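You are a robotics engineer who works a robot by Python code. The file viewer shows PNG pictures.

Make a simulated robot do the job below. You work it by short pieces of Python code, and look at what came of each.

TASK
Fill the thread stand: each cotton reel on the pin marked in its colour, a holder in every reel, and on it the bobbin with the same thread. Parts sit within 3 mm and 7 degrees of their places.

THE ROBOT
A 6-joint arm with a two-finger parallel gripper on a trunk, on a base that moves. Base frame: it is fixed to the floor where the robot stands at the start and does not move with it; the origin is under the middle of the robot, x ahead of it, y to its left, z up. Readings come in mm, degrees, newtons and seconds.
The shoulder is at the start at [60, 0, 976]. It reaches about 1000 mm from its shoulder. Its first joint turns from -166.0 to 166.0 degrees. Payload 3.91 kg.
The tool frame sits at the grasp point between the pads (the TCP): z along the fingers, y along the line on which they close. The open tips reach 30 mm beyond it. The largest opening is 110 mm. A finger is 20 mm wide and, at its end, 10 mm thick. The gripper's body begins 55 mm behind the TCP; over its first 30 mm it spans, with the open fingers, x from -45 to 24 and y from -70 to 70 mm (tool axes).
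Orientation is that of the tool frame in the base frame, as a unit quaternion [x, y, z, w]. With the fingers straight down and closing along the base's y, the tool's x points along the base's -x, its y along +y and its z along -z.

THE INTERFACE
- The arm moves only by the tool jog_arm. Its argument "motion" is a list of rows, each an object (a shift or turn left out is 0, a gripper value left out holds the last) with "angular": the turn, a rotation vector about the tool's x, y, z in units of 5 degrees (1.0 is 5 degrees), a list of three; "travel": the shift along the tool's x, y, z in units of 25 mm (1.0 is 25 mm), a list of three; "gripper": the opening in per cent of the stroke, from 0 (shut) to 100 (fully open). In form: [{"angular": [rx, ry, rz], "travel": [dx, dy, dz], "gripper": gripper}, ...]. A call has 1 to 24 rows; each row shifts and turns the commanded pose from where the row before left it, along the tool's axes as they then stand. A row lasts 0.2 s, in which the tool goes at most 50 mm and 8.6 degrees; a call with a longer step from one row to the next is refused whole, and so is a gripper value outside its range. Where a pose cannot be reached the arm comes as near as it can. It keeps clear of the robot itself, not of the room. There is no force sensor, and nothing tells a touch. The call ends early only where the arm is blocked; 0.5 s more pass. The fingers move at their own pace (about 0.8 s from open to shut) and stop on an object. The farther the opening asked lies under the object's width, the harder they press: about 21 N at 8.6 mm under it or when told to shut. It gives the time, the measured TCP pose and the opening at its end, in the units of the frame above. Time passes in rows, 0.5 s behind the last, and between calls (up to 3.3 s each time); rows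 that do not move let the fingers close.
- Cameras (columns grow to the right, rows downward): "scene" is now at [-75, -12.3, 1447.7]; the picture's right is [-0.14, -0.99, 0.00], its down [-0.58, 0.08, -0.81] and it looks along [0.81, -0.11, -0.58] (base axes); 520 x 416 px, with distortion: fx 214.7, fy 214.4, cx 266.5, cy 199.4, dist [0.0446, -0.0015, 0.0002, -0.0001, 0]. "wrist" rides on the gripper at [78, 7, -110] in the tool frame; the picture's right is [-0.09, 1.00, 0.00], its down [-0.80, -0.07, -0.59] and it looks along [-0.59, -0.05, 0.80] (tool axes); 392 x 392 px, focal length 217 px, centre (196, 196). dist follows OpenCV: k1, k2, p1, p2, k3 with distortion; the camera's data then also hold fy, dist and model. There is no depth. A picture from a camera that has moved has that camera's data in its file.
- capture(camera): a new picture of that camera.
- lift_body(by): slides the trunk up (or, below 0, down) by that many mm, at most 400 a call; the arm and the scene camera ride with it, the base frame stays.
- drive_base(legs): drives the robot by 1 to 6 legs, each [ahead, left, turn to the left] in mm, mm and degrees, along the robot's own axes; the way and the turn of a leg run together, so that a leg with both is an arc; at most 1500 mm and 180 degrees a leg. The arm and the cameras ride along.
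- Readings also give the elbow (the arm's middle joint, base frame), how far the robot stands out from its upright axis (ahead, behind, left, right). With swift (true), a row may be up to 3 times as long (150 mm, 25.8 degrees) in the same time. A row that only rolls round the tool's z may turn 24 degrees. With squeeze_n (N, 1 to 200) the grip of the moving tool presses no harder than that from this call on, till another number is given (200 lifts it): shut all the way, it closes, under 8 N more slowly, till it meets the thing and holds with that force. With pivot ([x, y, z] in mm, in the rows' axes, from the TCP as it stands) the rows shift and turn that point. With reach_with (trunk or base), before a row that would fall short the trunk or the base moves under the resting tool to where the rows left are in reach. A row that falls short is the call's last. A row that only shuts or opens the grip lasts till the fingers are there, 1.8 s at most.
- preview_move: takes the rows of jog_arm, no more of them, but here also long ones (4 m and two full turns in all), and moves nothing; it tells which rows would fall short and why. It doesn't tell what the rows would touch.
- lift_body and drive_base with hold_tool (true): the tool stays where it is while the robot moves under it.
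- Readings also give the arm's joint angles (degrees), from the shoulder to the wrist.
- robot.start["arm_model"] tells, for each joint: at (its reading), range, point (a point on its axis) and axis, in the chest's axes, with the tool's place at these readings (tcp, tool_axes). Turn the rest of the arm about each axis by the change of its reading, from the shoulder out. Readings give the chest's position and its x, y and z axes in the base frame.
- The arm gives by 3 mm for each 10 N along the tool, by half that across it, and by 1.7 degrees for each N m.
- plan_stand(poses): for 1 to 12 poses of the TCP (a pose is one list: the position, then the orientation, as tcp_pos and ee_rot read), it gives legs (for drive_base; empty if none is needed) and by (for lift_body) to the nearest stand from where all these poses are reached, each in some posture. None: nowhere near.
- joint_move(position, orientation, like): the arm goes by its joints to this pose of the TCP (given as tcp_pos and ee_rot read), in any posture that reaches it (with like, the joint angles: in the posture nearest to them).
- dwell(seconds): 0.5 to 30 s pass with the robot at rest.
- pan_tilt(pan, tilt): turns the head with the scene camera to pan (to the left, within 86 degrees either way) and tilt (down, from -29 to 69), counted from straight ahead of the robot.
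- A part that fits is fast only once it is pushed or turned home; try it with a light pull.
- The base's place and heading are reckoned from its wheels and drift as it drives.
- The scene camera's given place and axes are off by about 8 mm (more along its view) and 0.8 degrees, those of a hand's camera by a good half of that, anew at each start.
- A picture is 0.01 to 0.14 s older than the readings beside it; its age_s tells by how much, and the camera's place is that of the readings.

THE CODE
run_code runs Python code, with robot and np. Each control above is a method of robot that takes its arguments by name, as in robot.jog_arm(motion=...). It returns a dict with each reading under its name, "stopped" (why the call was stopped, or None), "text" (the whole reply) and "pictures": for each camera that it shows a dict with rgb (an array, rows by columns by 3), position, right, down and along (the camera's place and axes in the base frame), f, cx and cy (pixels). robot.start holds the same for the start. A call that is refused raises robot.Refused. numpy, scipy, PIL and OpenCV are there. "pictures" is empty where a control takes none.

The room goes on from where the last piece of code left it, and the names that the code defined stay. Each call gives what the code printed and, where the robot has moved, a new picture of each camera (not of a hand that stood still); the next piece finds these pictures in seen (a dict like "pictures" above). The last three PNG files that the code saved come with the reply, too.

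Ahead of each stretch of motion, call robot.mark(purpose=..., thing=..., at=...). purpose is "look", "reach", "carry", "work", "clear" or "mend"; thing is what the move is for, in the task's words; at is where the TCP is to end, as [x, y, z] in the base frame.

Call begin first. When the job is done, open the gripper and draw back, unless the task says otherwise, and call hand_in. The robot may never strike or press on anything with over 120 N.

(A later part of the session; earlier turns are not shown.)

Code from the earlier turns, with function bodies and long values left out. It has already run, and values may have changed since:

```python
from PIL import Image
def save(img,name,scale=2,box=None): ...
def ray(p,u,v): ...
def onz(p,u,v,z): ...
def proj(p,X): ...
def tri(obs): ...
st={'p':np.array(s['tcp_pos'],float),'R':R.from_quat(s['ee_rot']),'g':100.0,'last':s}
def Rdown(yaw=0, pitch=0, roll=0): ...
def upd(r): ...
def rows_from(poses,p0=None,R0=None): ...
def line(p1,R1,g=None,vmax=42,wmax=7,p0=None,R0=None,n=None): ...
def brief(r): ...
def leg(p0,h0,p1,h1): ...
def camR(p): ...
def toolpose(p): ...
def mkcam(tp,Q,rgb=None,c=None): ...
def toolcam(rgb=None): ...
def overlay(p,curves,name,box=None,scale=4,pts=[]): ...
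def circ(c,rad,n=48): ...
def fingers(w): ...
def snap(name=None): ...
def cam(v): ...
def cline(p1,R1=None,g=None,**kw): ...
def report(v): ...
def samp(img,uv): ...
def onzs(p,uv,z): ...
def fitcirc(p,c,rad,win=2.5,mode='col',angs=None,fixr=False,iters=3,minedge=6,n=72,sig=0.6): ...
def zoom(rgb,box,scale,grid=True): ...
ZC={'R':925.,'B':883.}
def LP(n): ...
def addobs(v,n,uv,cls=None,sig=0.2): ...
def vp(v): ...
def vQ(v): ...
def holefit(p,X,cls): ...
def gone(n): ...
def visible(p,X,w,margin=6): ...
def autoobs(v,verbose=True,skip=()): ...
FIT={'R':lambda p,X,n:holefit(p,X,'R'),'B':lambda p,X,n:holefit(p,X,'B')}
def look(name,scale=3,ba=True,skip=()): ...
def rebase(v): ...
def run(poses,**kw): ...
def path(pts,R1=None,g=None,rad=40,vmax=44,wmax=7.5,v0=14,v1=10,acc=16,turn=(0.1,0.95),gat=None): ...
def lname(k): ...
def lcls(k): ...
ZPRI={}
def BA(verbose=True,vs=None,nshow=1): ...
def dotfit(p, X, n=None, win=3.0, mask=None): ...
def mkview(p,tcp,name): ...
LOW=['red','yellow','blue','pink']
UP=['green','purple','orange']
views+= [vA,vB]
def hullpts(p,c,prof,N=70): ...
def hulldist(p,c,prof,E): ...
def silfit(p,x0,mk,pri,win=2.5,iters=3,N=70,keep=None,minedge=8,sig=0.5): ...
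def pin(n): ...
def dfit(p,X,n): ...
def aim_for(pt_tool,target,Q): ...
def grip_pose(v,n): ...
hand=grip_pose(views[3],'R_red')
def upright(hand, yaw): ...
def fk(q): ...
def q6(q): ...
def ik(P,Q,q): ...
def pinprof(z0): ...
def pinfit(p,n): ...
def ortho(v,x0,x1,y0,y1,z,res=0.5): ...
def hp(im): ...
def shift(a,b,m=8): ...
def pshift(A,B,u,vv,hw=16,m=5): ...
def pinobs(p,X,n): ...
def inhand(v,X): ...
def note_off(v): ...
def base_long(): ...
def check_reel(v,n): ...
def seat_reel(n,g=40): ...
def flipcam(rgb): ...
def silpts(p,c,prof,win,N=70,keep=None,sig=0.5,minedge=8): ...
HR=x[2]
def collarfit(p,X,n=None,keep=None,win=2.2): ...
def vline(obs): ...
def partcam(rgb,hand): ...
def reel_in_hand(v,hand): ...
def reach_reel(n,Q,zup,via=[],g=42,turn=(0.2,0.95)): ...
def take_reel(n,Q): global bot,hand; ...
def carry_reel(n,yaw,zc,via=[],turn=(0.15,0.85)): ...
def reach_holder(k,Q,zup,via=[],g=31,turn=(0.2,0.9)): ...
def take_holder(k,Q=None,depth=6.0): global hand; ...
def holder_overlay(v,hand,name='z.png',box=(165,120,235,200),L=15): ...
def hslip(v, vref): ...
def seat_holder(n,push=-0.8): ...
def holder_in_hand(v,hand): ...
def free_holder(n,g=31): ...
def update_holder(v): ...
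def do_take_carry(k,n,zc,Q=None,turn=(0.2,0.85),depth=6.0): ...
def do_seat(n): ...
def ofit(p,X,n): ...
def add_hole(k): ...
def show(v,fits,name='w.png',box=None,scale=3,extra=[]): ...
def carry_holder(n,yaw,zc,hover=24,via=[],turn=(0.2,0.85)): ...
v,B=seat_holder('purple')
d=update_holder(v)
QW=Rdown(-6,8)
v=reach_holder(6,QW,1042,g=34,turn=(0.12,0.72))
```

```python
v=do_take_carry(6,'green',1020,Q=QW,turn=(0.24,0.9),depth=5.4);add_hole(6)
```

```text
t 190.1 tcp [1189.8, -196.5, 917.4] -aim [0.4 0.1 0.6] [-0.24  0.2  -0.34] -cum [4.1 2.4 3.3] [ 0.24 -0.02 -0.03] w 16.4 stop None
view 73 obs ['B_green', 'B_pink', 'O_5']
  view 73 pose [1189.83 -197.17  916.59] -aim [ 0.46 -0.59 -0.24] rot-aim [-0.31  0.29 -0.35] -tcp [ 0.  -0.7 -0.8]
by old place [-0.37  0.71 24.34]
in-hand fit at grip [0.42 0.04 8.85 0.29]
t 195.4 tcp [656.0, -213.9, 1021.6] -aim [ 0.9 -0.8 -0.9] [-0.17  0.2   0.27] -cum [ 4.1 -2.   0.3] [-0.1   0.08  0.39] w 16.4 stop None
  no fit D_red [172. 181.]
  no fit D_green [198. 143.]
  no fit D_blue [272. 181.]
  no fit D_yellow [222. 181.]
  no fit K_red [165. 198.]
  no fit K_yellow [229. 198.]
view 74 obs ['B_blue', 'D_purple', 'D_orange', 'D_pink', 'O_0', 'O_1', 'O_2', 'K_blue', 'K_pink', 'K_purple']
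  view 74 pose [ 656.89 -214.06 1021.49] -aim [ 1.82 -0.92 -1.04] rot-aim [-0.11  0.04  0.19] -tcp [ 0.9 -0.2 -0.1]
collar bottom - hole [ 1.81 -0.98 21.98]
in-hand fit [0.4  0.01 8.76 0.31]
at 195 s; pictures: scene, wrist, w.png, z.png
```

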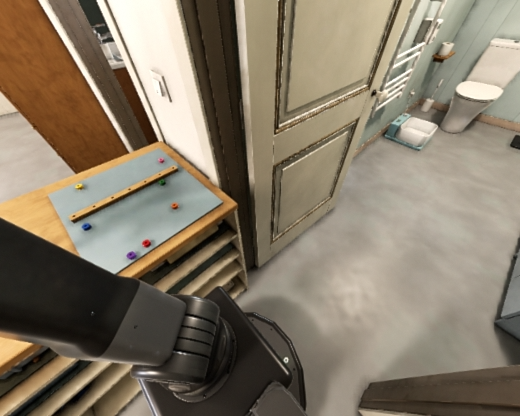

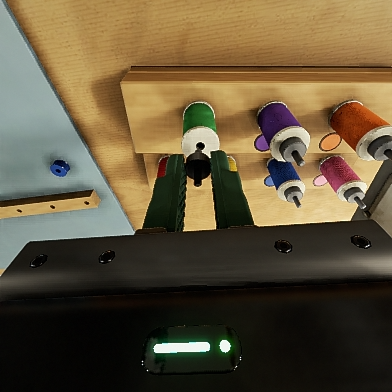

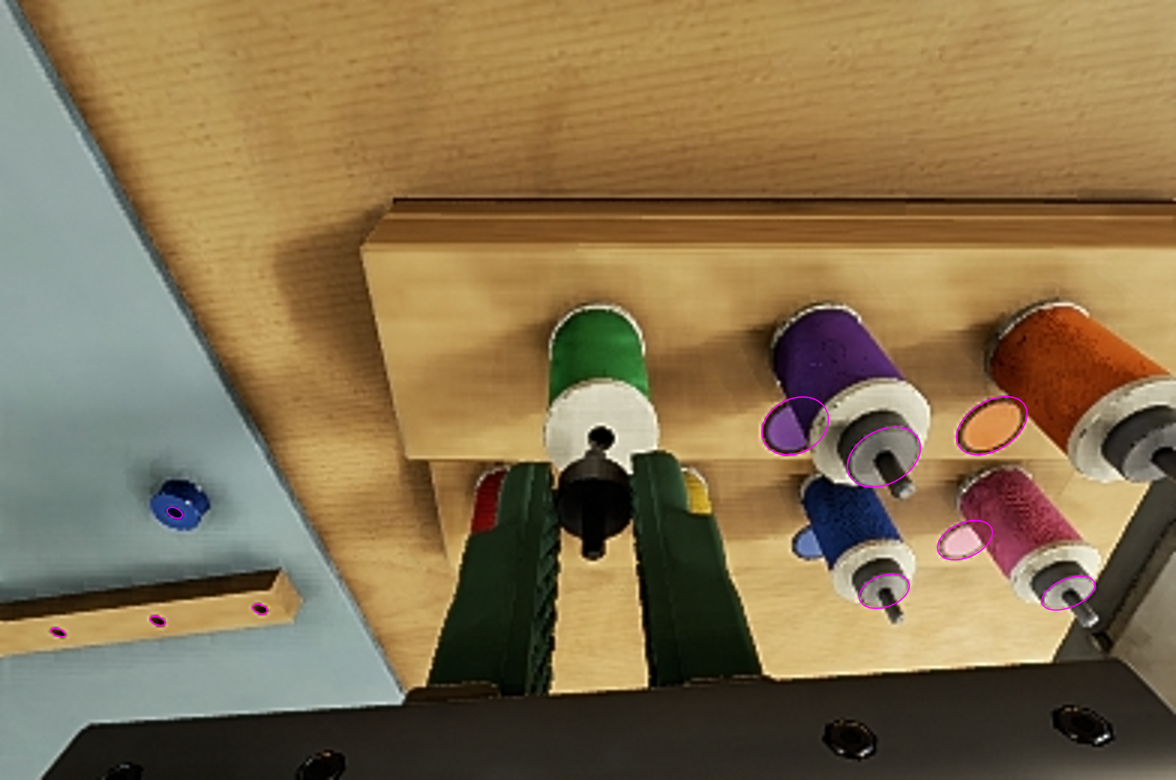

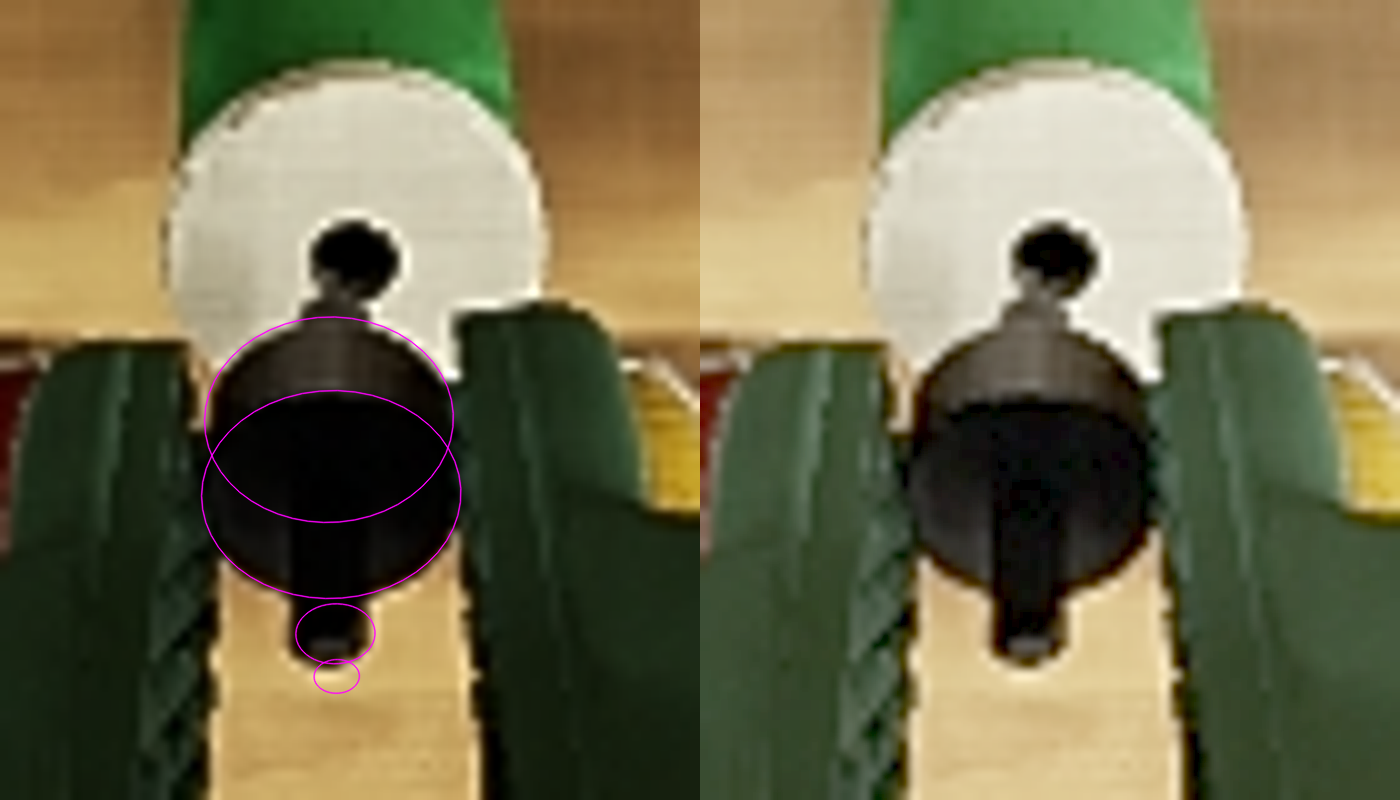

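```python
hand['top'][1]+=0.35
v,B=seat_holder('green');hand['top'][1]-=0.35;d=update_holder(v);assert abs(B[2])<1.8 and np.abs(d[:2]).max()<0.6
v=free_holder('green')
BA(2)
for n in LOW+UP: print(n,'holder - pin',(LP('K_'+n)-pin(n)).round(2),'bobbin',LP('B_'+n).round(1))
# bobbin height from a slanted view
p=cam(views[72]);X=LP('B_pink');f=silfit(p,[X[0],X[1],11.5,10],lambda x:[(X[2]-x[2],x[3]),(X[2],x[3])],[0.2,0.2,3,0.5]);print(f['x'],f['frac'])
p=cam(views[57]);X=LP('B_green');f=silfit(p,[X[0],X[1],11.5,10],lambda x:[(X[2]-x[2],x[3]),(X[2],x[3])],[0.2,0.2,3,0.5]);print(f['x'],f['frac'])
p=cam(views[52]);X=LP('B_blue');f=silfit(p,[X[0],X[1],11.5,10],lambda x:[(X[2]-x[2],x[3]),(X[2],x[3])],[0.2,0.2,3,0.5]);print(f['x'],f['frac'])
a=zoom(views[72]['rgb'],(288,115,338,165),14,False)
p=cam(v);K=LP('K_purple');u=proj(p,K+[0,0,6])[0].astype(int)
b=overlay(p,[circ(K,HR),circ(K+[0,0,13],2.5),circ(K+[0,0,15],1.5)],None,(u[0]-25,u[1]-25,u[0]+25,u[1]+25),14)
Image.fromarray(np.hstack([a,b])).save('z.png')
```

```text
t 197.3 tcp [653.2, -212.2, 1000.1] -aim [-2.1  1.4  1.4] [0.   0.07 0.07] -cum [ 2.9 -0.8  1.6] [-0.03 -0.01  0.39] w 16.4 stop None
  no fit D_red [169. 191.]
  no fit D_green [195. 153.]
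  no fit D_blue [274. 191.]
  no fit D_yellow [221. 191.]
  no fit K_red [160. 212.]
  no fit K_yellow [229. 213.]
view 75 obs ['B_blue', 'D_purple', 'D_orange', 'D_pink', 'O_0', 'O_1', 'O_2', 'K_blue', 'K_pink', 'K_purple']
  view 75 pose [ 654.   -212.52  999.74] -aim [-1.33  1.04  1.03] rot-aim [0.02 0.01 0.02] -tcp [ 0.8 -0.3 -0.4]
collar bottom - hole [-1.34  1.05  0.23]
in-hand fit [-0.06  0.17  8.85  0.32]
t 198.1 tcp [652.9, -212.0, 1000.4] -aim [-1.1  0.5  0.7] [-0.01  0.06  0.05] -cum [ 2.6 -0.6  1.9] [-0.03 -0.01  0.39] w 34.6 stop None
  no fit D_red [169. 191.]
  no fit D_green [195. 153.]
  no fit D_blue [273. 191.]
  no fit D_yellow [221. 191.]
  no fit K_red [160. 212.]
view 76 obs ['B_blue', 'D_purple', 'D_orange', 'D_pink', 'K_yellow', 'O_0', 'O_1', 'O_2', 'K_blue', 'K_pink', 'K_purple']
  view 76 pose [ 653.72 -212.38  999.94] -aim [-0.27  0.15  0.2 ] rot-aim [-0.06 -0.03  0.  ] -tcp [ 0.8 -0.4 -0.5]
collar - hole [-1.35  0.42  8.89] 0.7714285714285715
cal r [ 0.03 -0.17  0.15] [0.04 0.02 0.02] t [-6.3   0.06  5.67] [0.22 0.1  0.55] fin [ 9.87 29.8   0.67] dt0 [ 0.06 -1.81  0.03]
Z {'B': (879.54, 0.57), 'DL': (881.88, 0.55), 'DU': (911.84, 0.54), 'H': (892.56, 0.58), 'KL': (945.7, 0.56), 'KU': (975.67, 0.58), 'O': (883.82, 0.57), 'R': (922.73, 0.59), 'SL': (936.81, 0.55), 'SU': (966.78, 0.55)}
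px rms 0.094 n 493 finger 0.25 camread [0.68 0.62 0.61] tcpread [0.63 0.54 0.62] rot [0.014 0.02  0.027]
  outlier 41 S_orange [1.33 0.19]
  view 76 pose [ 653.72 -212.38  999.94] -aim [-0.27  0.15  0.2 ] rot-aim [-0.06 -0.03  0.  ] -tcp [ 0.8 -0.4 -0.5]
red holder - pin [ 0.79 -1.07 63.83] bobbin [ 921.2 -392.   879.5]
yellow holder - pin [ 0.81  0.17 63.83] bobbin [945.    4.7 879.5]
blue holder - pin [-1.01 -0.33 63.83] bobbin [ 863.  -190.1  879.5]
pink holder - pin [ 0.38  0.79 63.83] bobbin [1206.  -108.   879.5]
green holder - pin [-0.81  0.81 63.82] bobbin [1119.2 -218.4  879.5]
purple holder - pin [-0.37  1.11 63.82] bobbin [ 874.9 -389.6  879.5]
orange holder - pin [-0.81  0.08 63.82] bobbin [1064.4 -347.5  879.5]
[1206.03790278 -108.01581916   11.77985171   10.09530293] 0.8142857142857143
[1119.19066569 -218.20095471   12.16283356    9.9706223 ] 0.6857142857142857
[ 863.14866802 -190.21268233   11.11011224   10.26548028] 0.9571428571428572
at 198 s; pictures: scene, wrist, w.png, z2.png, z.png
```

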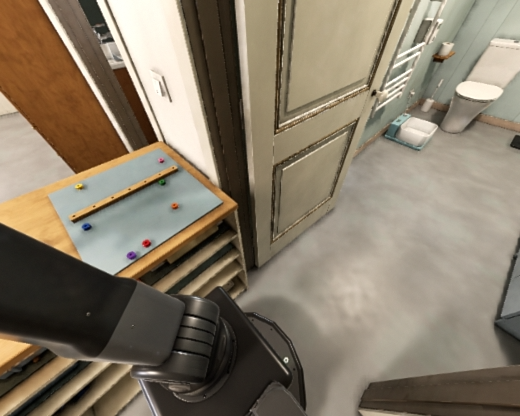

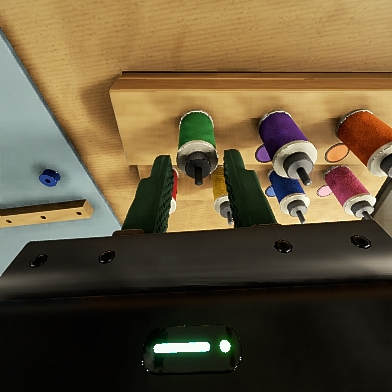

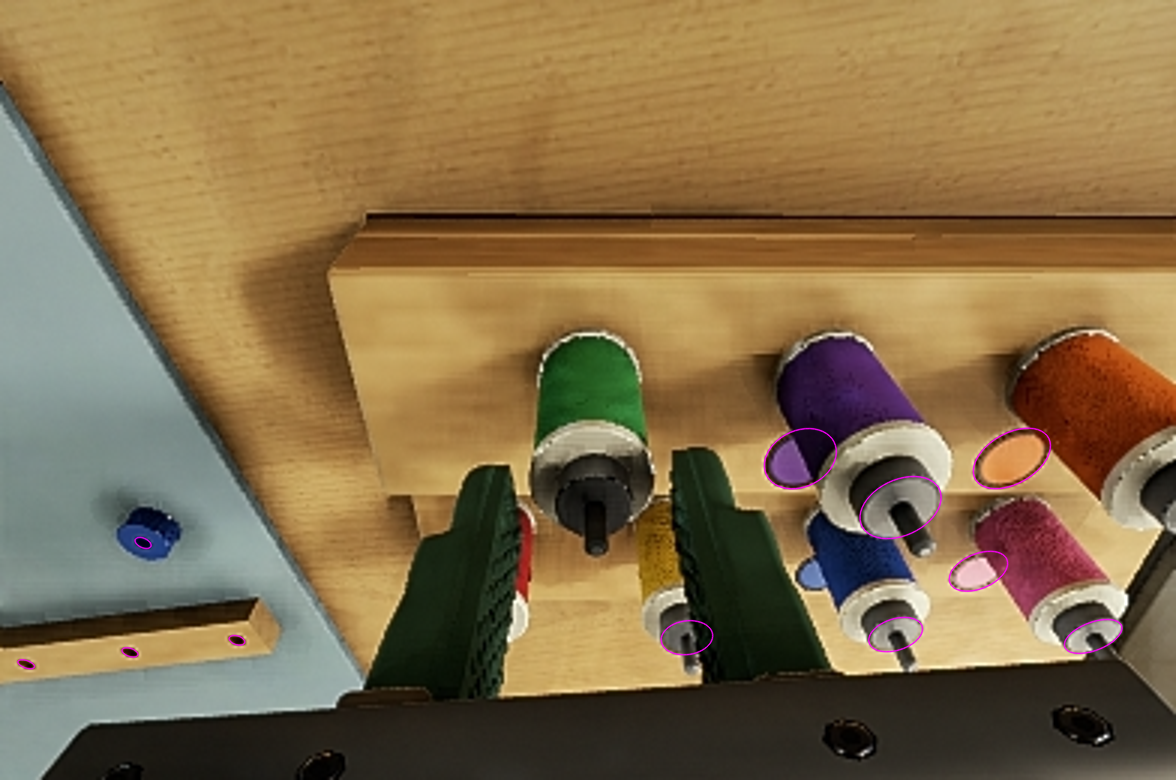

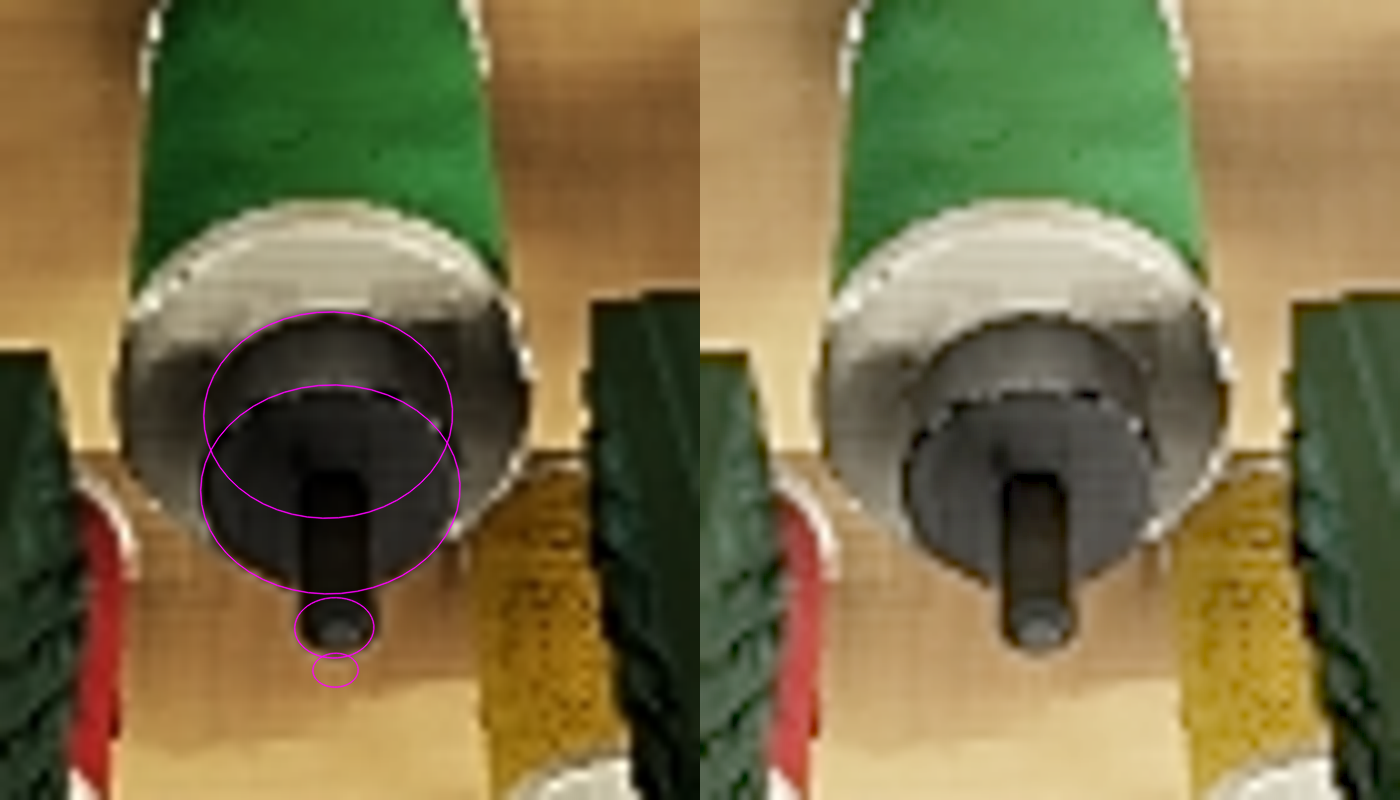

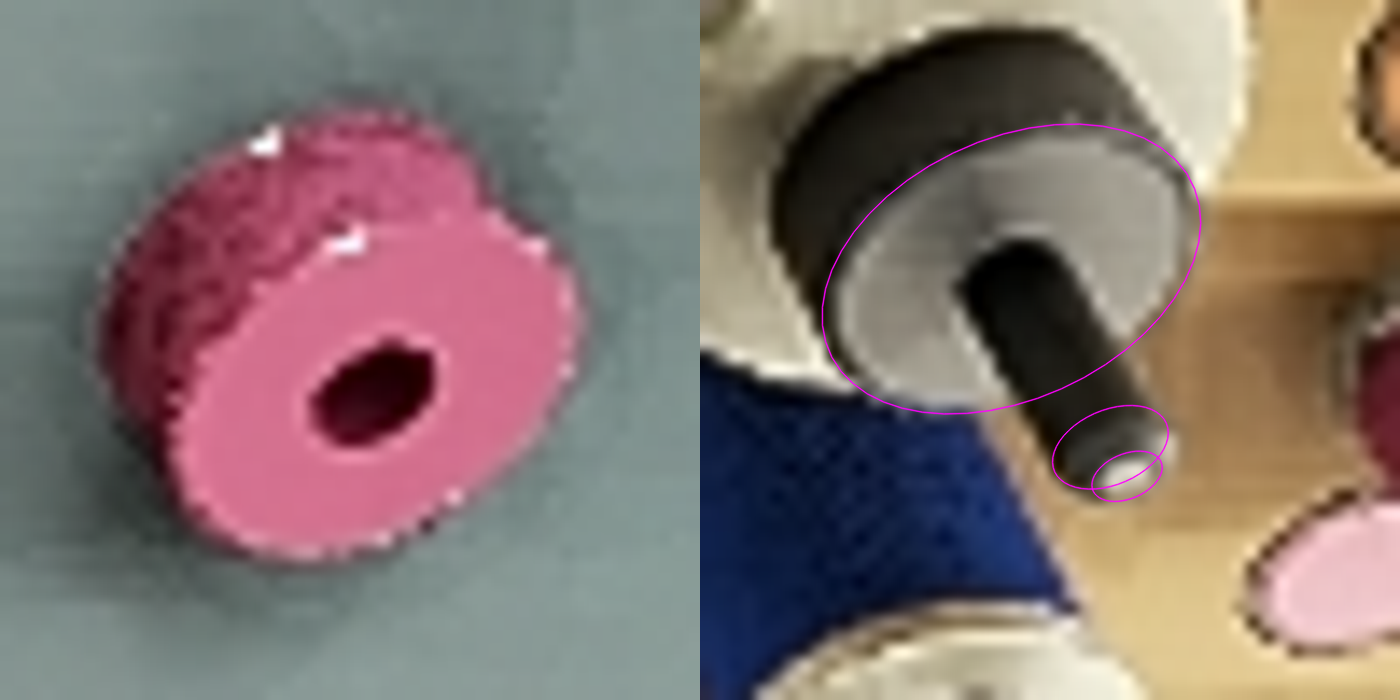

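```python
BH=11.7
def reach_bob(n,Q,zup,via=[],g=32,turn=(0.2,0.9)):
    k='B_'+n;X=LP(k);base_long();c=st['cp']
    T=X+[0,0,7]-Q.apply([0,0,30])
    robot.mark(purpose='reach',thing=n+' bobbin',at=list(T-[0,0,16]))
    P=path([[c[0],c[1],zup]]+via+[T+[0,0,55],T],Q,g,rad=[26]+[60]*len(via)+[36],turn=turn,gat=40,v1=7,vmax=46)
    assert len(P)<=24,len(P)
    t=robot.preview_move(motion=rows_from(P,st['cp'],st['cR']))['text'];assert 'every row is in reach' in t,t
    run(P)
    v=look('pre '+k)
    print('bobbin top in tool frame',inhand(v,LP(k)).round(2),'seen' if k in v['obs'] else 'NOT SEEN')
    return v
def bob_overlay(v,hand,name='z.png',box=(165,120,235,200)):
    pf,F=partcam(v['rgb'],hand);c=F.apply(hand['top'])
    a=overlay(pf,[circ(c,10.1),circ(c-[0,0,BH],10.1),circ(c,3.05)],None,box,10);b=zoom(v['rgb'],box,10,False)
    b=np.clip(255*(b/255.)**0.6,0,255).astype(np.uint8);Image.fromarray(np.hstack([a,b])).save(name)
def bob_in_hand(v,hand):
    pf,F=partcam(v['rgb'],hand);c=F.apply(hand['top']);u0=proj(pf,c)[0]
    pg=dict(pf,rgb=(255*(v['rgb'].max(2,keepdims=True).repeat(3,2)/255.)**0.6))
    h=fitcirc(pg,c,3.0,mode='dark',win=2.2,n=40,minedge=3)
    f=silfit(pf,[c[0],c[1],10.1],lambda x:[(c[2]-BH,x[2]),(c[2],x[2])],[5,0.3,0.3],win=2.0,keep=lambda uv:(np.abs(uv[:,0]-u0[0])<10.5),N=110)
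    a=None if h is None else np.r_[h['c'][:2]-c[:2],h['r'],h['frac']].round(2)
    b=None if f is None else np.r_[f['x'][:2]-c[:2],f['x'][2],f['frac']].round(2)
    print('  hole fit',a,'outline fit',b);return a,b
def take_bob(n,Q=None,depth=9.2):
    global hand
    k='B_'+n;v=views[-1];assert k in v['obs'];rebase(v);note_off(v);X=LP(k);Q=Q or vQ(v)
    T=X-[0,0,depth]-Q.apply([0,0,30])
    P=path([T],Q,None,vmax=8,v1=5);P.append((P[-1][0],P[-1][1],0))
    run(P);gone(k)
    v=look('grip '+k);Qi=vQ(v).inv();hand=dict(top=inhand(v,X),axis=Qi.apply([0,0,-1]));hand['axis'][1]=0
    print('by old place',hand['top'].round(2));hand['top'][1]=0;bob_in_hand(v,hand);bob_overlay(v,hand)
    assert 17<v['w']<21.5
    return v
v=reach_bob('blue',Rdown(75),1040,via=[[720,-205,1035]])
v=take_bob('blue')
```

```text
t 200.7 tcp [863.4, -190.4, 916.4] -aim [ 0.4 -0.3 -0.1] [ 0.16 -0.02 -0.21] -cum [4.3 0.4 2.3] [ 0.22 -0.13 -0.02] w 34.6 stop None
view 77 obs ['B_blue', 'O_0']
  view 77 pose [ 863.51 -191.11  916.1 ] -aim [ 0.51 -0.96 -0.44] rot-aim [ 0.16  0.   -0.04] -tcp [ 0.1 -0.7 -0.3]
bobbin top in tool frame [-0.7   0.72 36.55] seen
t 202.3 tcp [862.3, -189.8, 898.1] -aim [-0.7  0.4 -2.3] [ 0.   -0.02 -0.16] -cum [ 3.7  0.2 -0.3] [ 0.22 -0.13 -0.02] w 19.2 stop None
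view 78 obs []
by old place [ 0.19 -0.25 18.9 ]
  hole fit [-0.16  0.02  3.08  1.  ] outline fit [-0.19 -0.03 10.08  0.43]
at 202 s; pictures: scene, wrist, w.png, z.png
```

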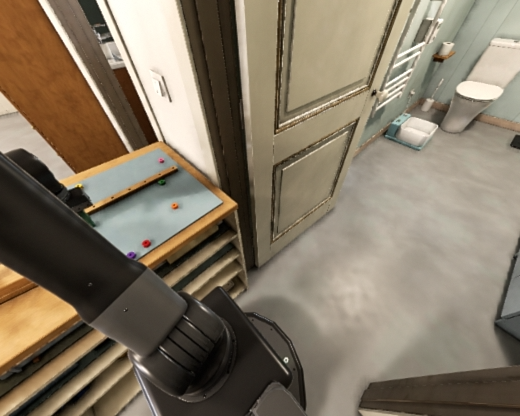

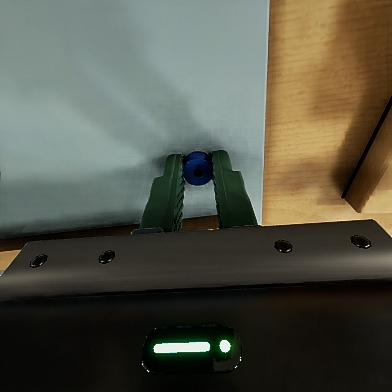

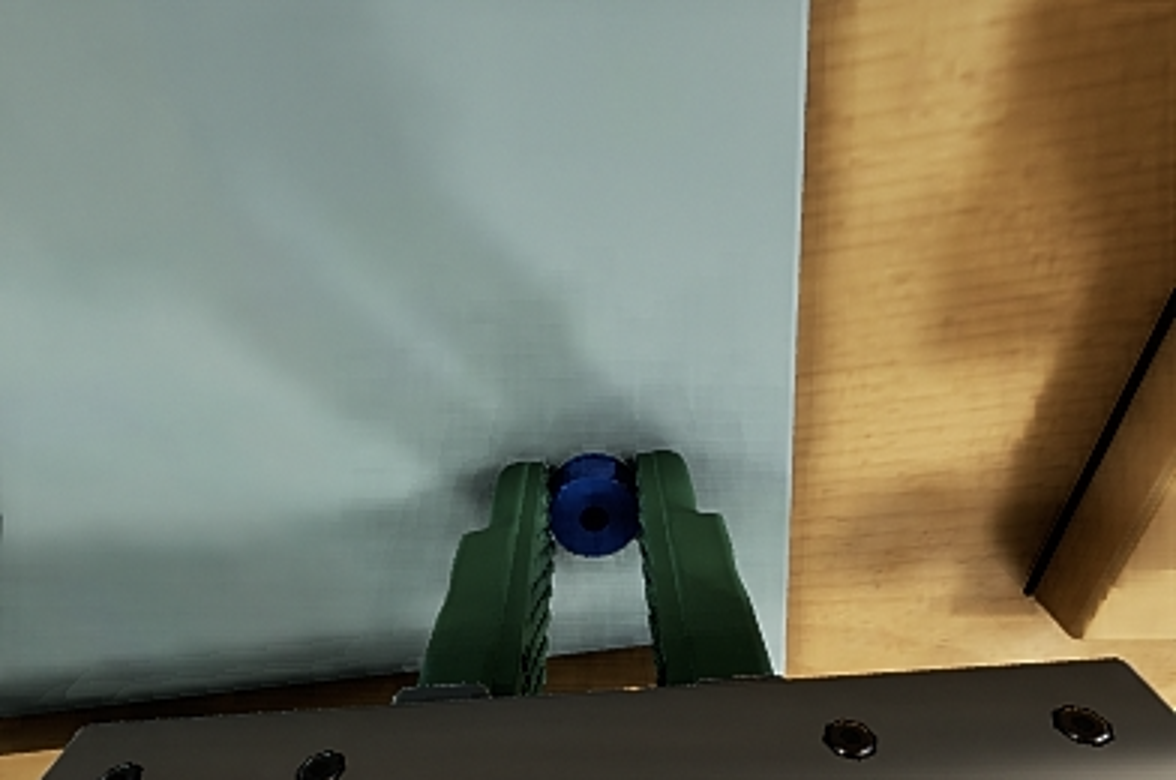

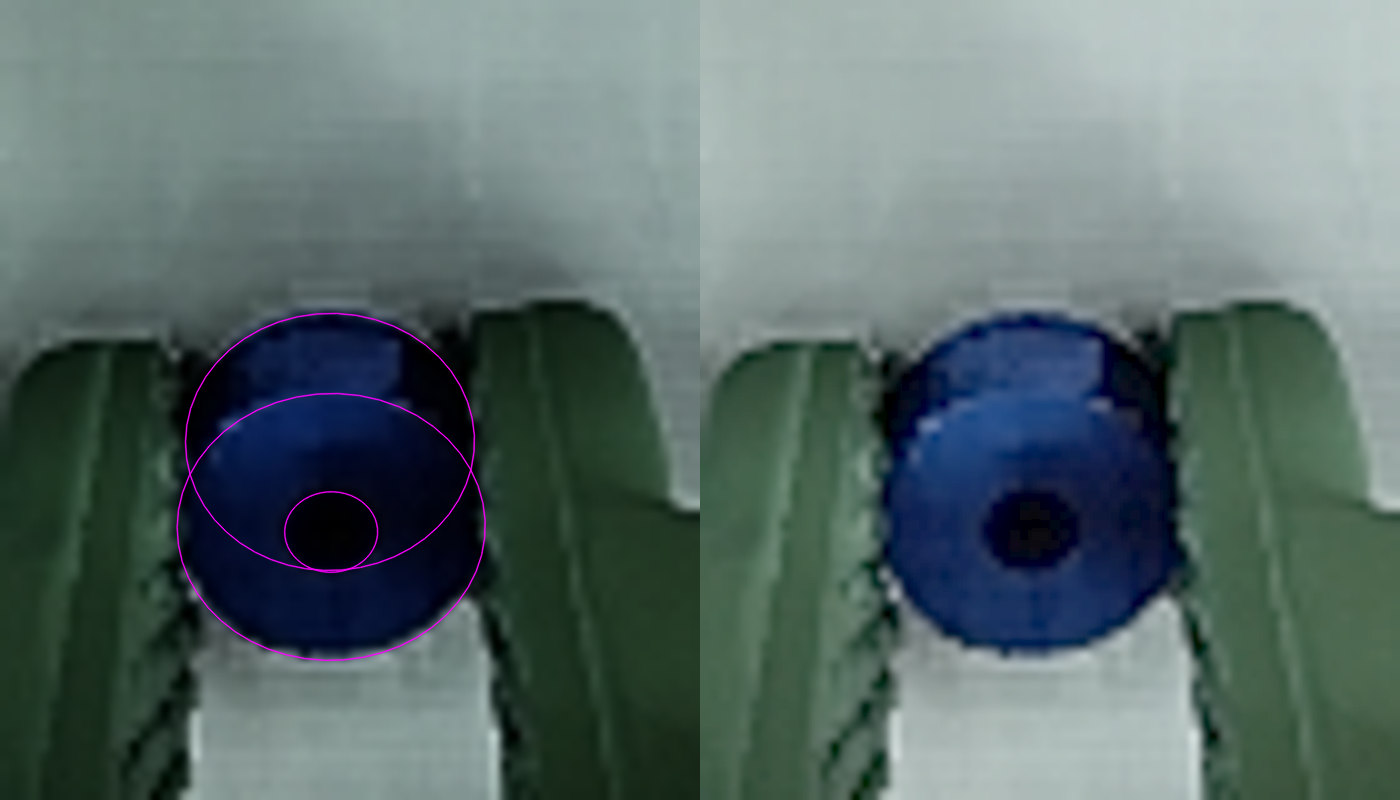

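```python
def fix_bob(v):
    a,b=bob_in_hand(v,hand);ds=[x[:2] for x,ok in((a,a is not None and a[3]>0.75 and abs(a[2]-3.05)<0.3),(b,b is not None and b[3]>0.25)) if ok]
    assert ds;d=np.mean(ds,0);return d
def carry_bob(n,zc,yaw=75,hover=19.5,via=[],turn=(0.2,0.85)):
    base_long();Q=upright(hand,yaw);K=LP('K_'+n);cb=hand['top']+BH*hand['axis'];T=aim_for(cb,K+[0,0,hover],Q)
    robot.mark(purpose='carry',thing=n+' bobbin',at=list(T-[0,0,hover]))
    c=st['cp'].copy();zc2=max(zc,T[2]+25)
    P=path([[c[0],c[1],zc]]+via+[[T[0],T[1],zc2],T],Q,0,rad=[80]+[60]*len(via)+[28],v0=12,v1=5,vmax=48,wmax=8,turn=turn)
    assert len(P)<=24,len(P)
    t=robot.preview_move(motion=rows_from(P,st['cp'],st['cR']))['text'];assert 'every row is in reach' in t,t
    run(P)
    v=look('bobbin at '+n,skip=['K_'+n]);bob_overlay(v,hand)
    d=fix_bob(v);assert np.abs(d).max()<1.3
    hand['top']=hand['top']+upright(hand,0).inv().apply([d[0],d[1],0]);cb=hand['top']+BH*hand['axis']
    print('bobbin bottom - collar',(vp(v)+vQ(v).apply(cb)-LP('K_'+n)).round(2));return v
v=carry_bob('blue',1012)
```

```text
t 205.1 tcp [583.1, -103.3, 996.8] -aim [-0.1 -2.8  1. ] [-0.02 -0.07 -0.21] -cum [ 3.5 -3.9  2.2] [ 0.08 -0.18 -0.02] w 19.3 stop None
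  no fit D_blue [197. 154.]
  no fit D_yellow [133. 154.]
view 79 obs ['D_red', 'D_green', 'D_purple', 'D_orange', 'D_pink', 'K_red', 'K_yellow', 'K_pink', 'K_orange', 'K_purple']
  view 79 pose [ 582.88 -103.14  996.94] -aim [-0.3  -2.6   1.12] rot-aim [ 0.03 -0.03 -0.03] -tcp [-0.2  0.2  0.1]
  hole fit [-0.14 -0.01  3.1   1.  ] outline fit [-0.17  0.01 10.    0.42]
bobbin bottom - collar [-0.31 -2.72 20.58]
at 205 s; pictures: scene, wrist, w.png, z.png
```

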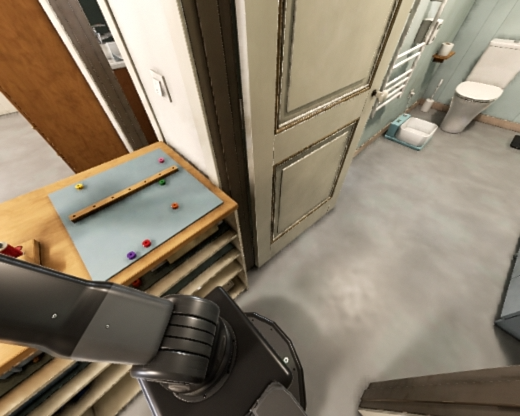

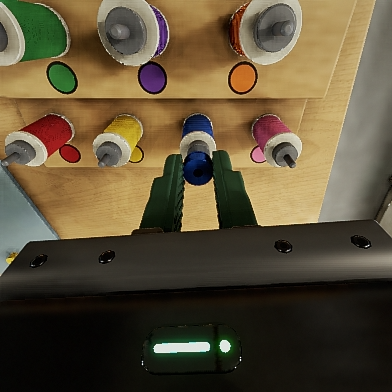

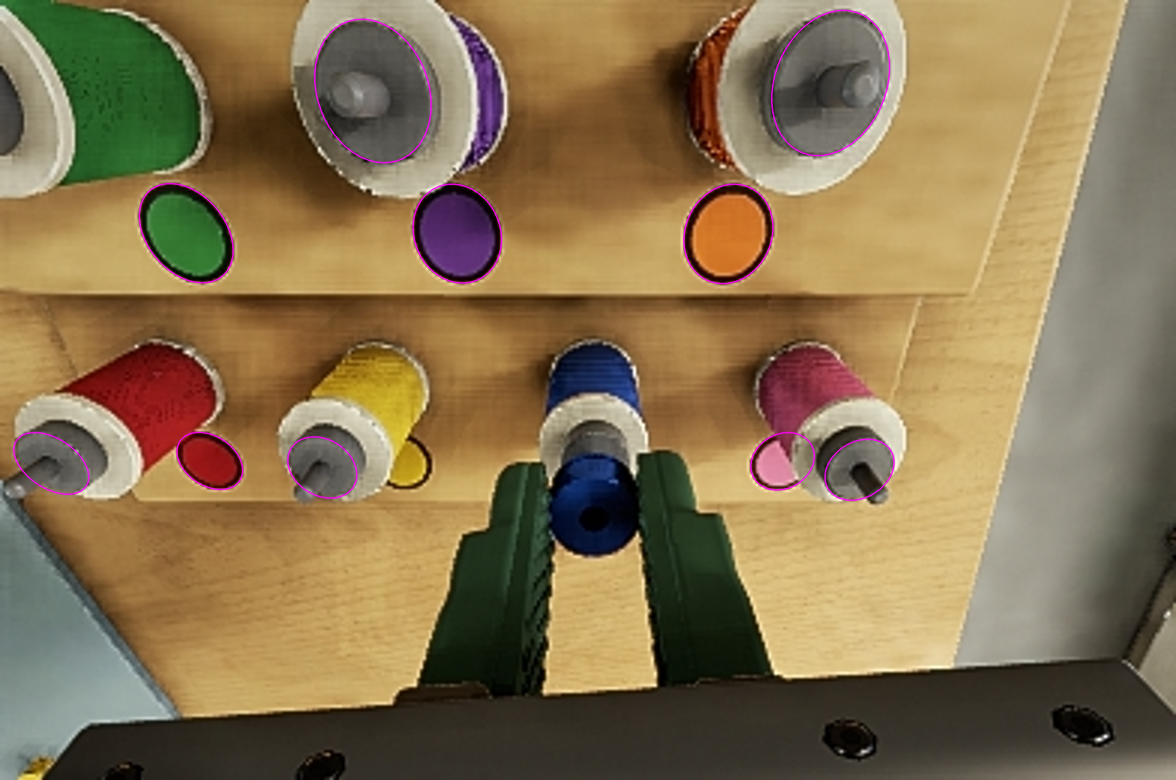

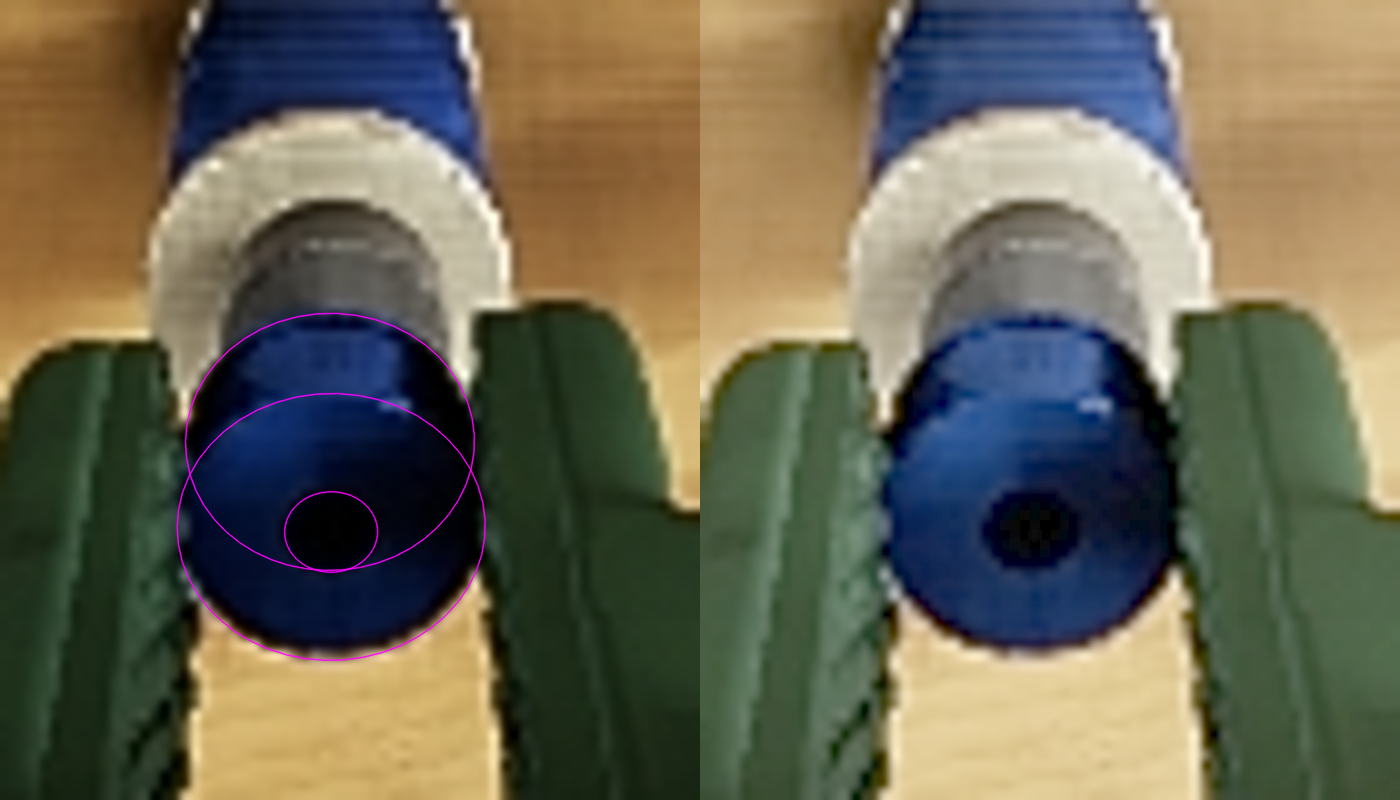

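```python
ZC['TL']=ZC['KL']+BH;ZC['TU']=ZC['KU']+BH;ZPRI[('TU','TL')]=(30,0.2)
def topfit(p,X,n=None):
    f=silfit(p,[X[0],X[1]],lambda x:[(X[2]-BH,10.05),(X[2],10.05)],[5,5],win=2.0,iters=3,keep=lambda uv:uv[:,1]<239-uv[:,0]*0.055)
    if f is None or f['frac']<0.55: return None
    c=np.r_[f['x'][:2],X[2]];return dict(c=c,r=10.05,uv=proj(p,c)[0],sig=0.4,frac=f['frac'])
FIT['T']=topfit
def seat_bob(n):
    v=views[-1];rebase(v);note_off(v);Q=vQ(v);K=LP('K_'+n);cb=hand['top']+BH*hand['axis']
    h0=(vp(v)+Q.apply(cb))[2]-K[2]
    hs=[max(17,h0-0.4*(h0-15.5)),16.5,15,13,10,6,2.5,0.3,-0.4]
    run([(aim_for(cb,K+[0,0,h],Q),Q,0) for h in hs])
    gone('K_'+n)
    v=look('bobbin down '+n);B=vp(v)+vQ(v).apply(cb)-K
    print('bobbin bottom - collar',B.round(2));bob_overlay(v,hand);return v,B
def free_bob(n,g=32):
    v=views[-1];rebase(v);robot.mark(purpose='clear',thing=n+' bobbin',at=list(st['cp']+[0,0,40]))
    run([(st['cp'],st['cR'],g)])
    v=look('bobbin free '+n);c='TL' if n in LOW else 'TU';K=LP('K_'+n)
    f=topfit(cam(v),np.r_[K[:2],ZC[c]]);print('bobbin top - collar',f and ((f['c']-K).round(2),f['frac']))
    X=f['c'] if f else np.r_[K[:2],ZC[c]]
    if f: addobs(v,'T_'+n,f['uv'],c,0.4)
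    bob_overlay(v,dict(top=inhand(v,X),axis=vQ(v).inv().apply([0,0,-1])),'z2.png');return v
v,B=seat_bob('blue');print(fix_bob(v))
```

```text
t 207.1 tcp [583.7, -98.6, 976.5] -aim [0.5 1.8 0.5] [ 0.04  0.04 -0.17] -cum [ 3.8 -1.8  2.9] [ 0.17 -0.11 -0.02] w 19.3 stop None
  no fit D_blue [196. 159.]
  no fit K_orange [292.  13.]
  no fit K_purple [104.  17.]
view 80 obs ['D_red', 'D_green', 'D_purple', 'D_orange', 'D_pink', 'D_yellow', 'K_yellow', 'K_pink']
  view 80 pose [583.55 -98.63 976.32] -aim [0.36 1.79 0.37] rot-aim [-0.12 -0.    0.02] -tcp [-0.1 -0.  -0.2]
bobbin bottom - collar [ 0.36  1.73 -0.03]
  hole fit [-0.09  0.13  3.05  0.8 ] outline fit [0.02 0.02 9.98 0.44]
[-0.035  0.075]
at 207 s; pictures: scene, wrist, w.png, z.png
```

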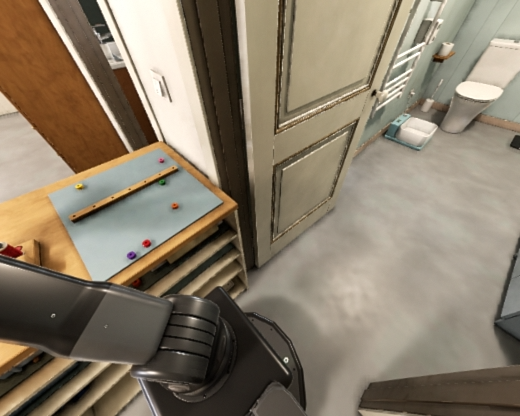

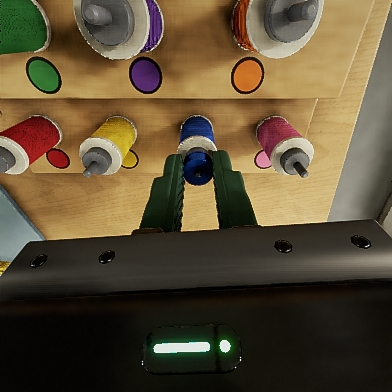

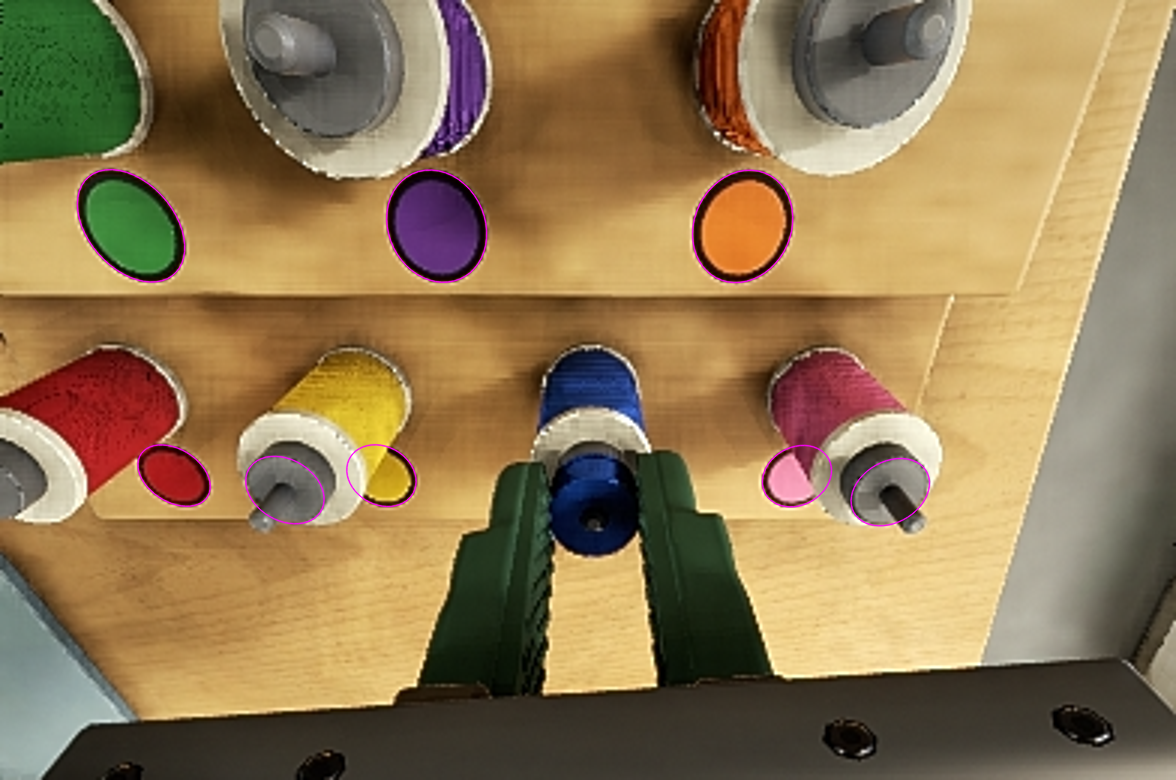

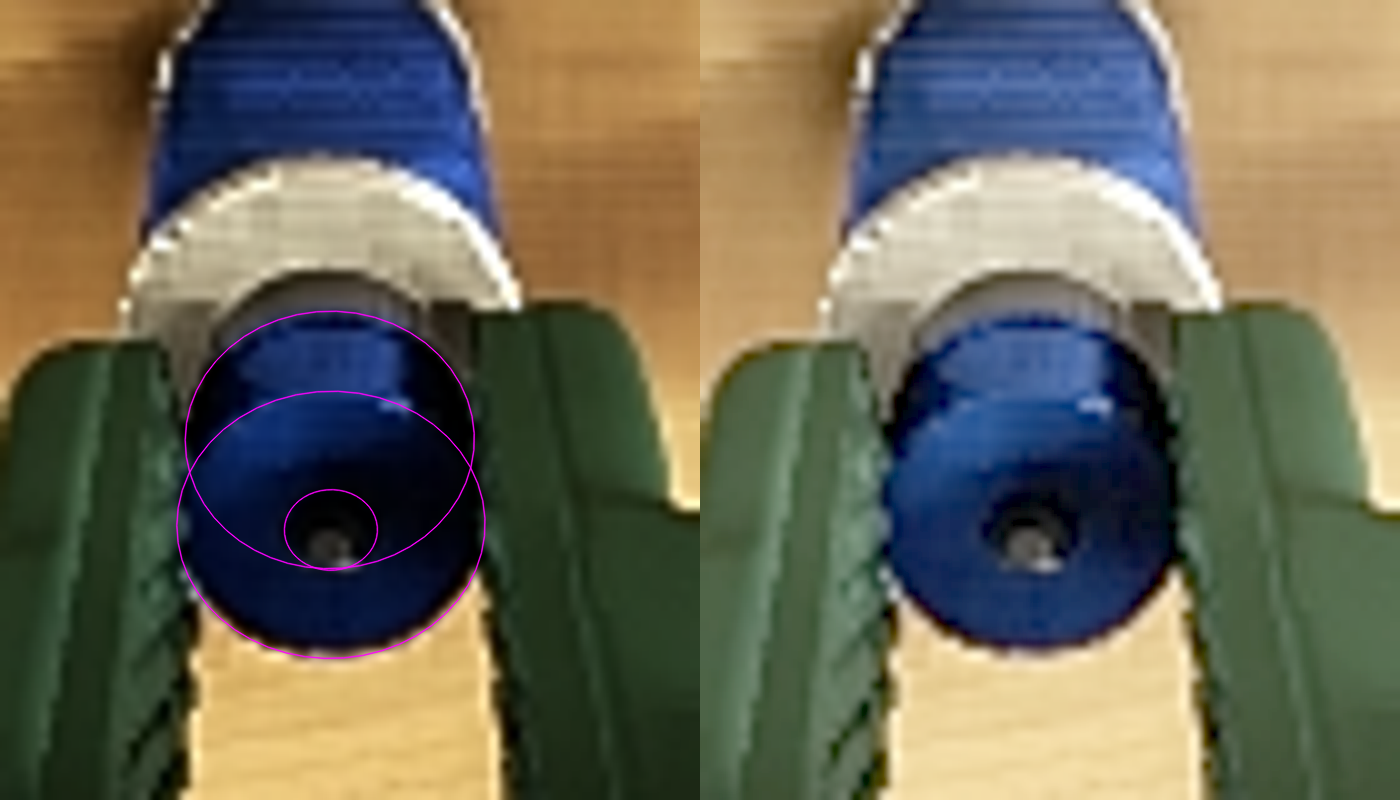

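```python
v=free_bob('blue')
v=reach_bob('red',Rdown(75),1036,via=[[730,-226,1036]])
v=take_bob('red')
```

```text
t 207.9 tcp [582.6, -98.1, 976.3] -aim [-1.   0.5 -0. ] [ 0.06 -0.03 -0.1 ] -cum [ 2.7 -1.3  2.7] [ 0.08 -0.18  0.07] w 35.1 stop None
  no fit D_blue [196. 159.]
  no fit K_purple [103.  16.]
view 81 obs ['D_red', 'D_green', 'D_purple', 'D_orange', 'D_pink', 'D_yellow', 'K_yellow', 'K_pink', 'K_orange']
  view 81 pose [583.28 -98.34 975.25] -aim [-0.27  0.29 -1.07] rot-aim [-0.01 -0.09  0.  ] -tcp [ 0.7 -0.2 -1. ]
bobbin top - collar (array([ 0.53,  1.36, 11.7 ]), np.float64(0.8857142857142857))
t 212.1 tcp [921.1, -392.8, 916.8] -aim [-0.1 -0.8  0.2] [ 0.18  0.14 -0.11] -cum [ 4.9 -0.2  1.9] [0.31 0.02 0.08] w 35.1 stop None
view 82 obs ['B_purple', 'B_red']
  view 82 pose [ 921.44 -393.31  916.17] -aim [ 0.21 -1.35 -0.4 ] rot-aim [ 0.19  0.03 -0.04] -tcp [ 0.3 -0.5 -0.6]
bobbin top in tool frame [-1.13  0.48 36.6 ] seen
t 213.7 tcp [920.6, -391.0, 900.4] -aim [-0.7  1.1  0. ] [-0.1   0.04 -0.07] -cum [4.6 0.5 1.3] [ 0.22 -0.05  0.08] w 19.4 stop None
view 83 obs ['B_purple']
  view 83 pose [ 920.51 -390.93  900.26] -aim [-0.76  1.14 -0.12] rot-aim [-0.24  0.08  0.02] -tcp [-0.1  0.1 -0.1]
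by old place [ 0.79 -1.02 20.68]
  hole fit [-0.05  0.06  3.07  1.  ] outline fit [-0.06 -0.07 10.1   0.45]
at 214 s; pictures: scene, wrist, z2.png, w.png, z.png
```

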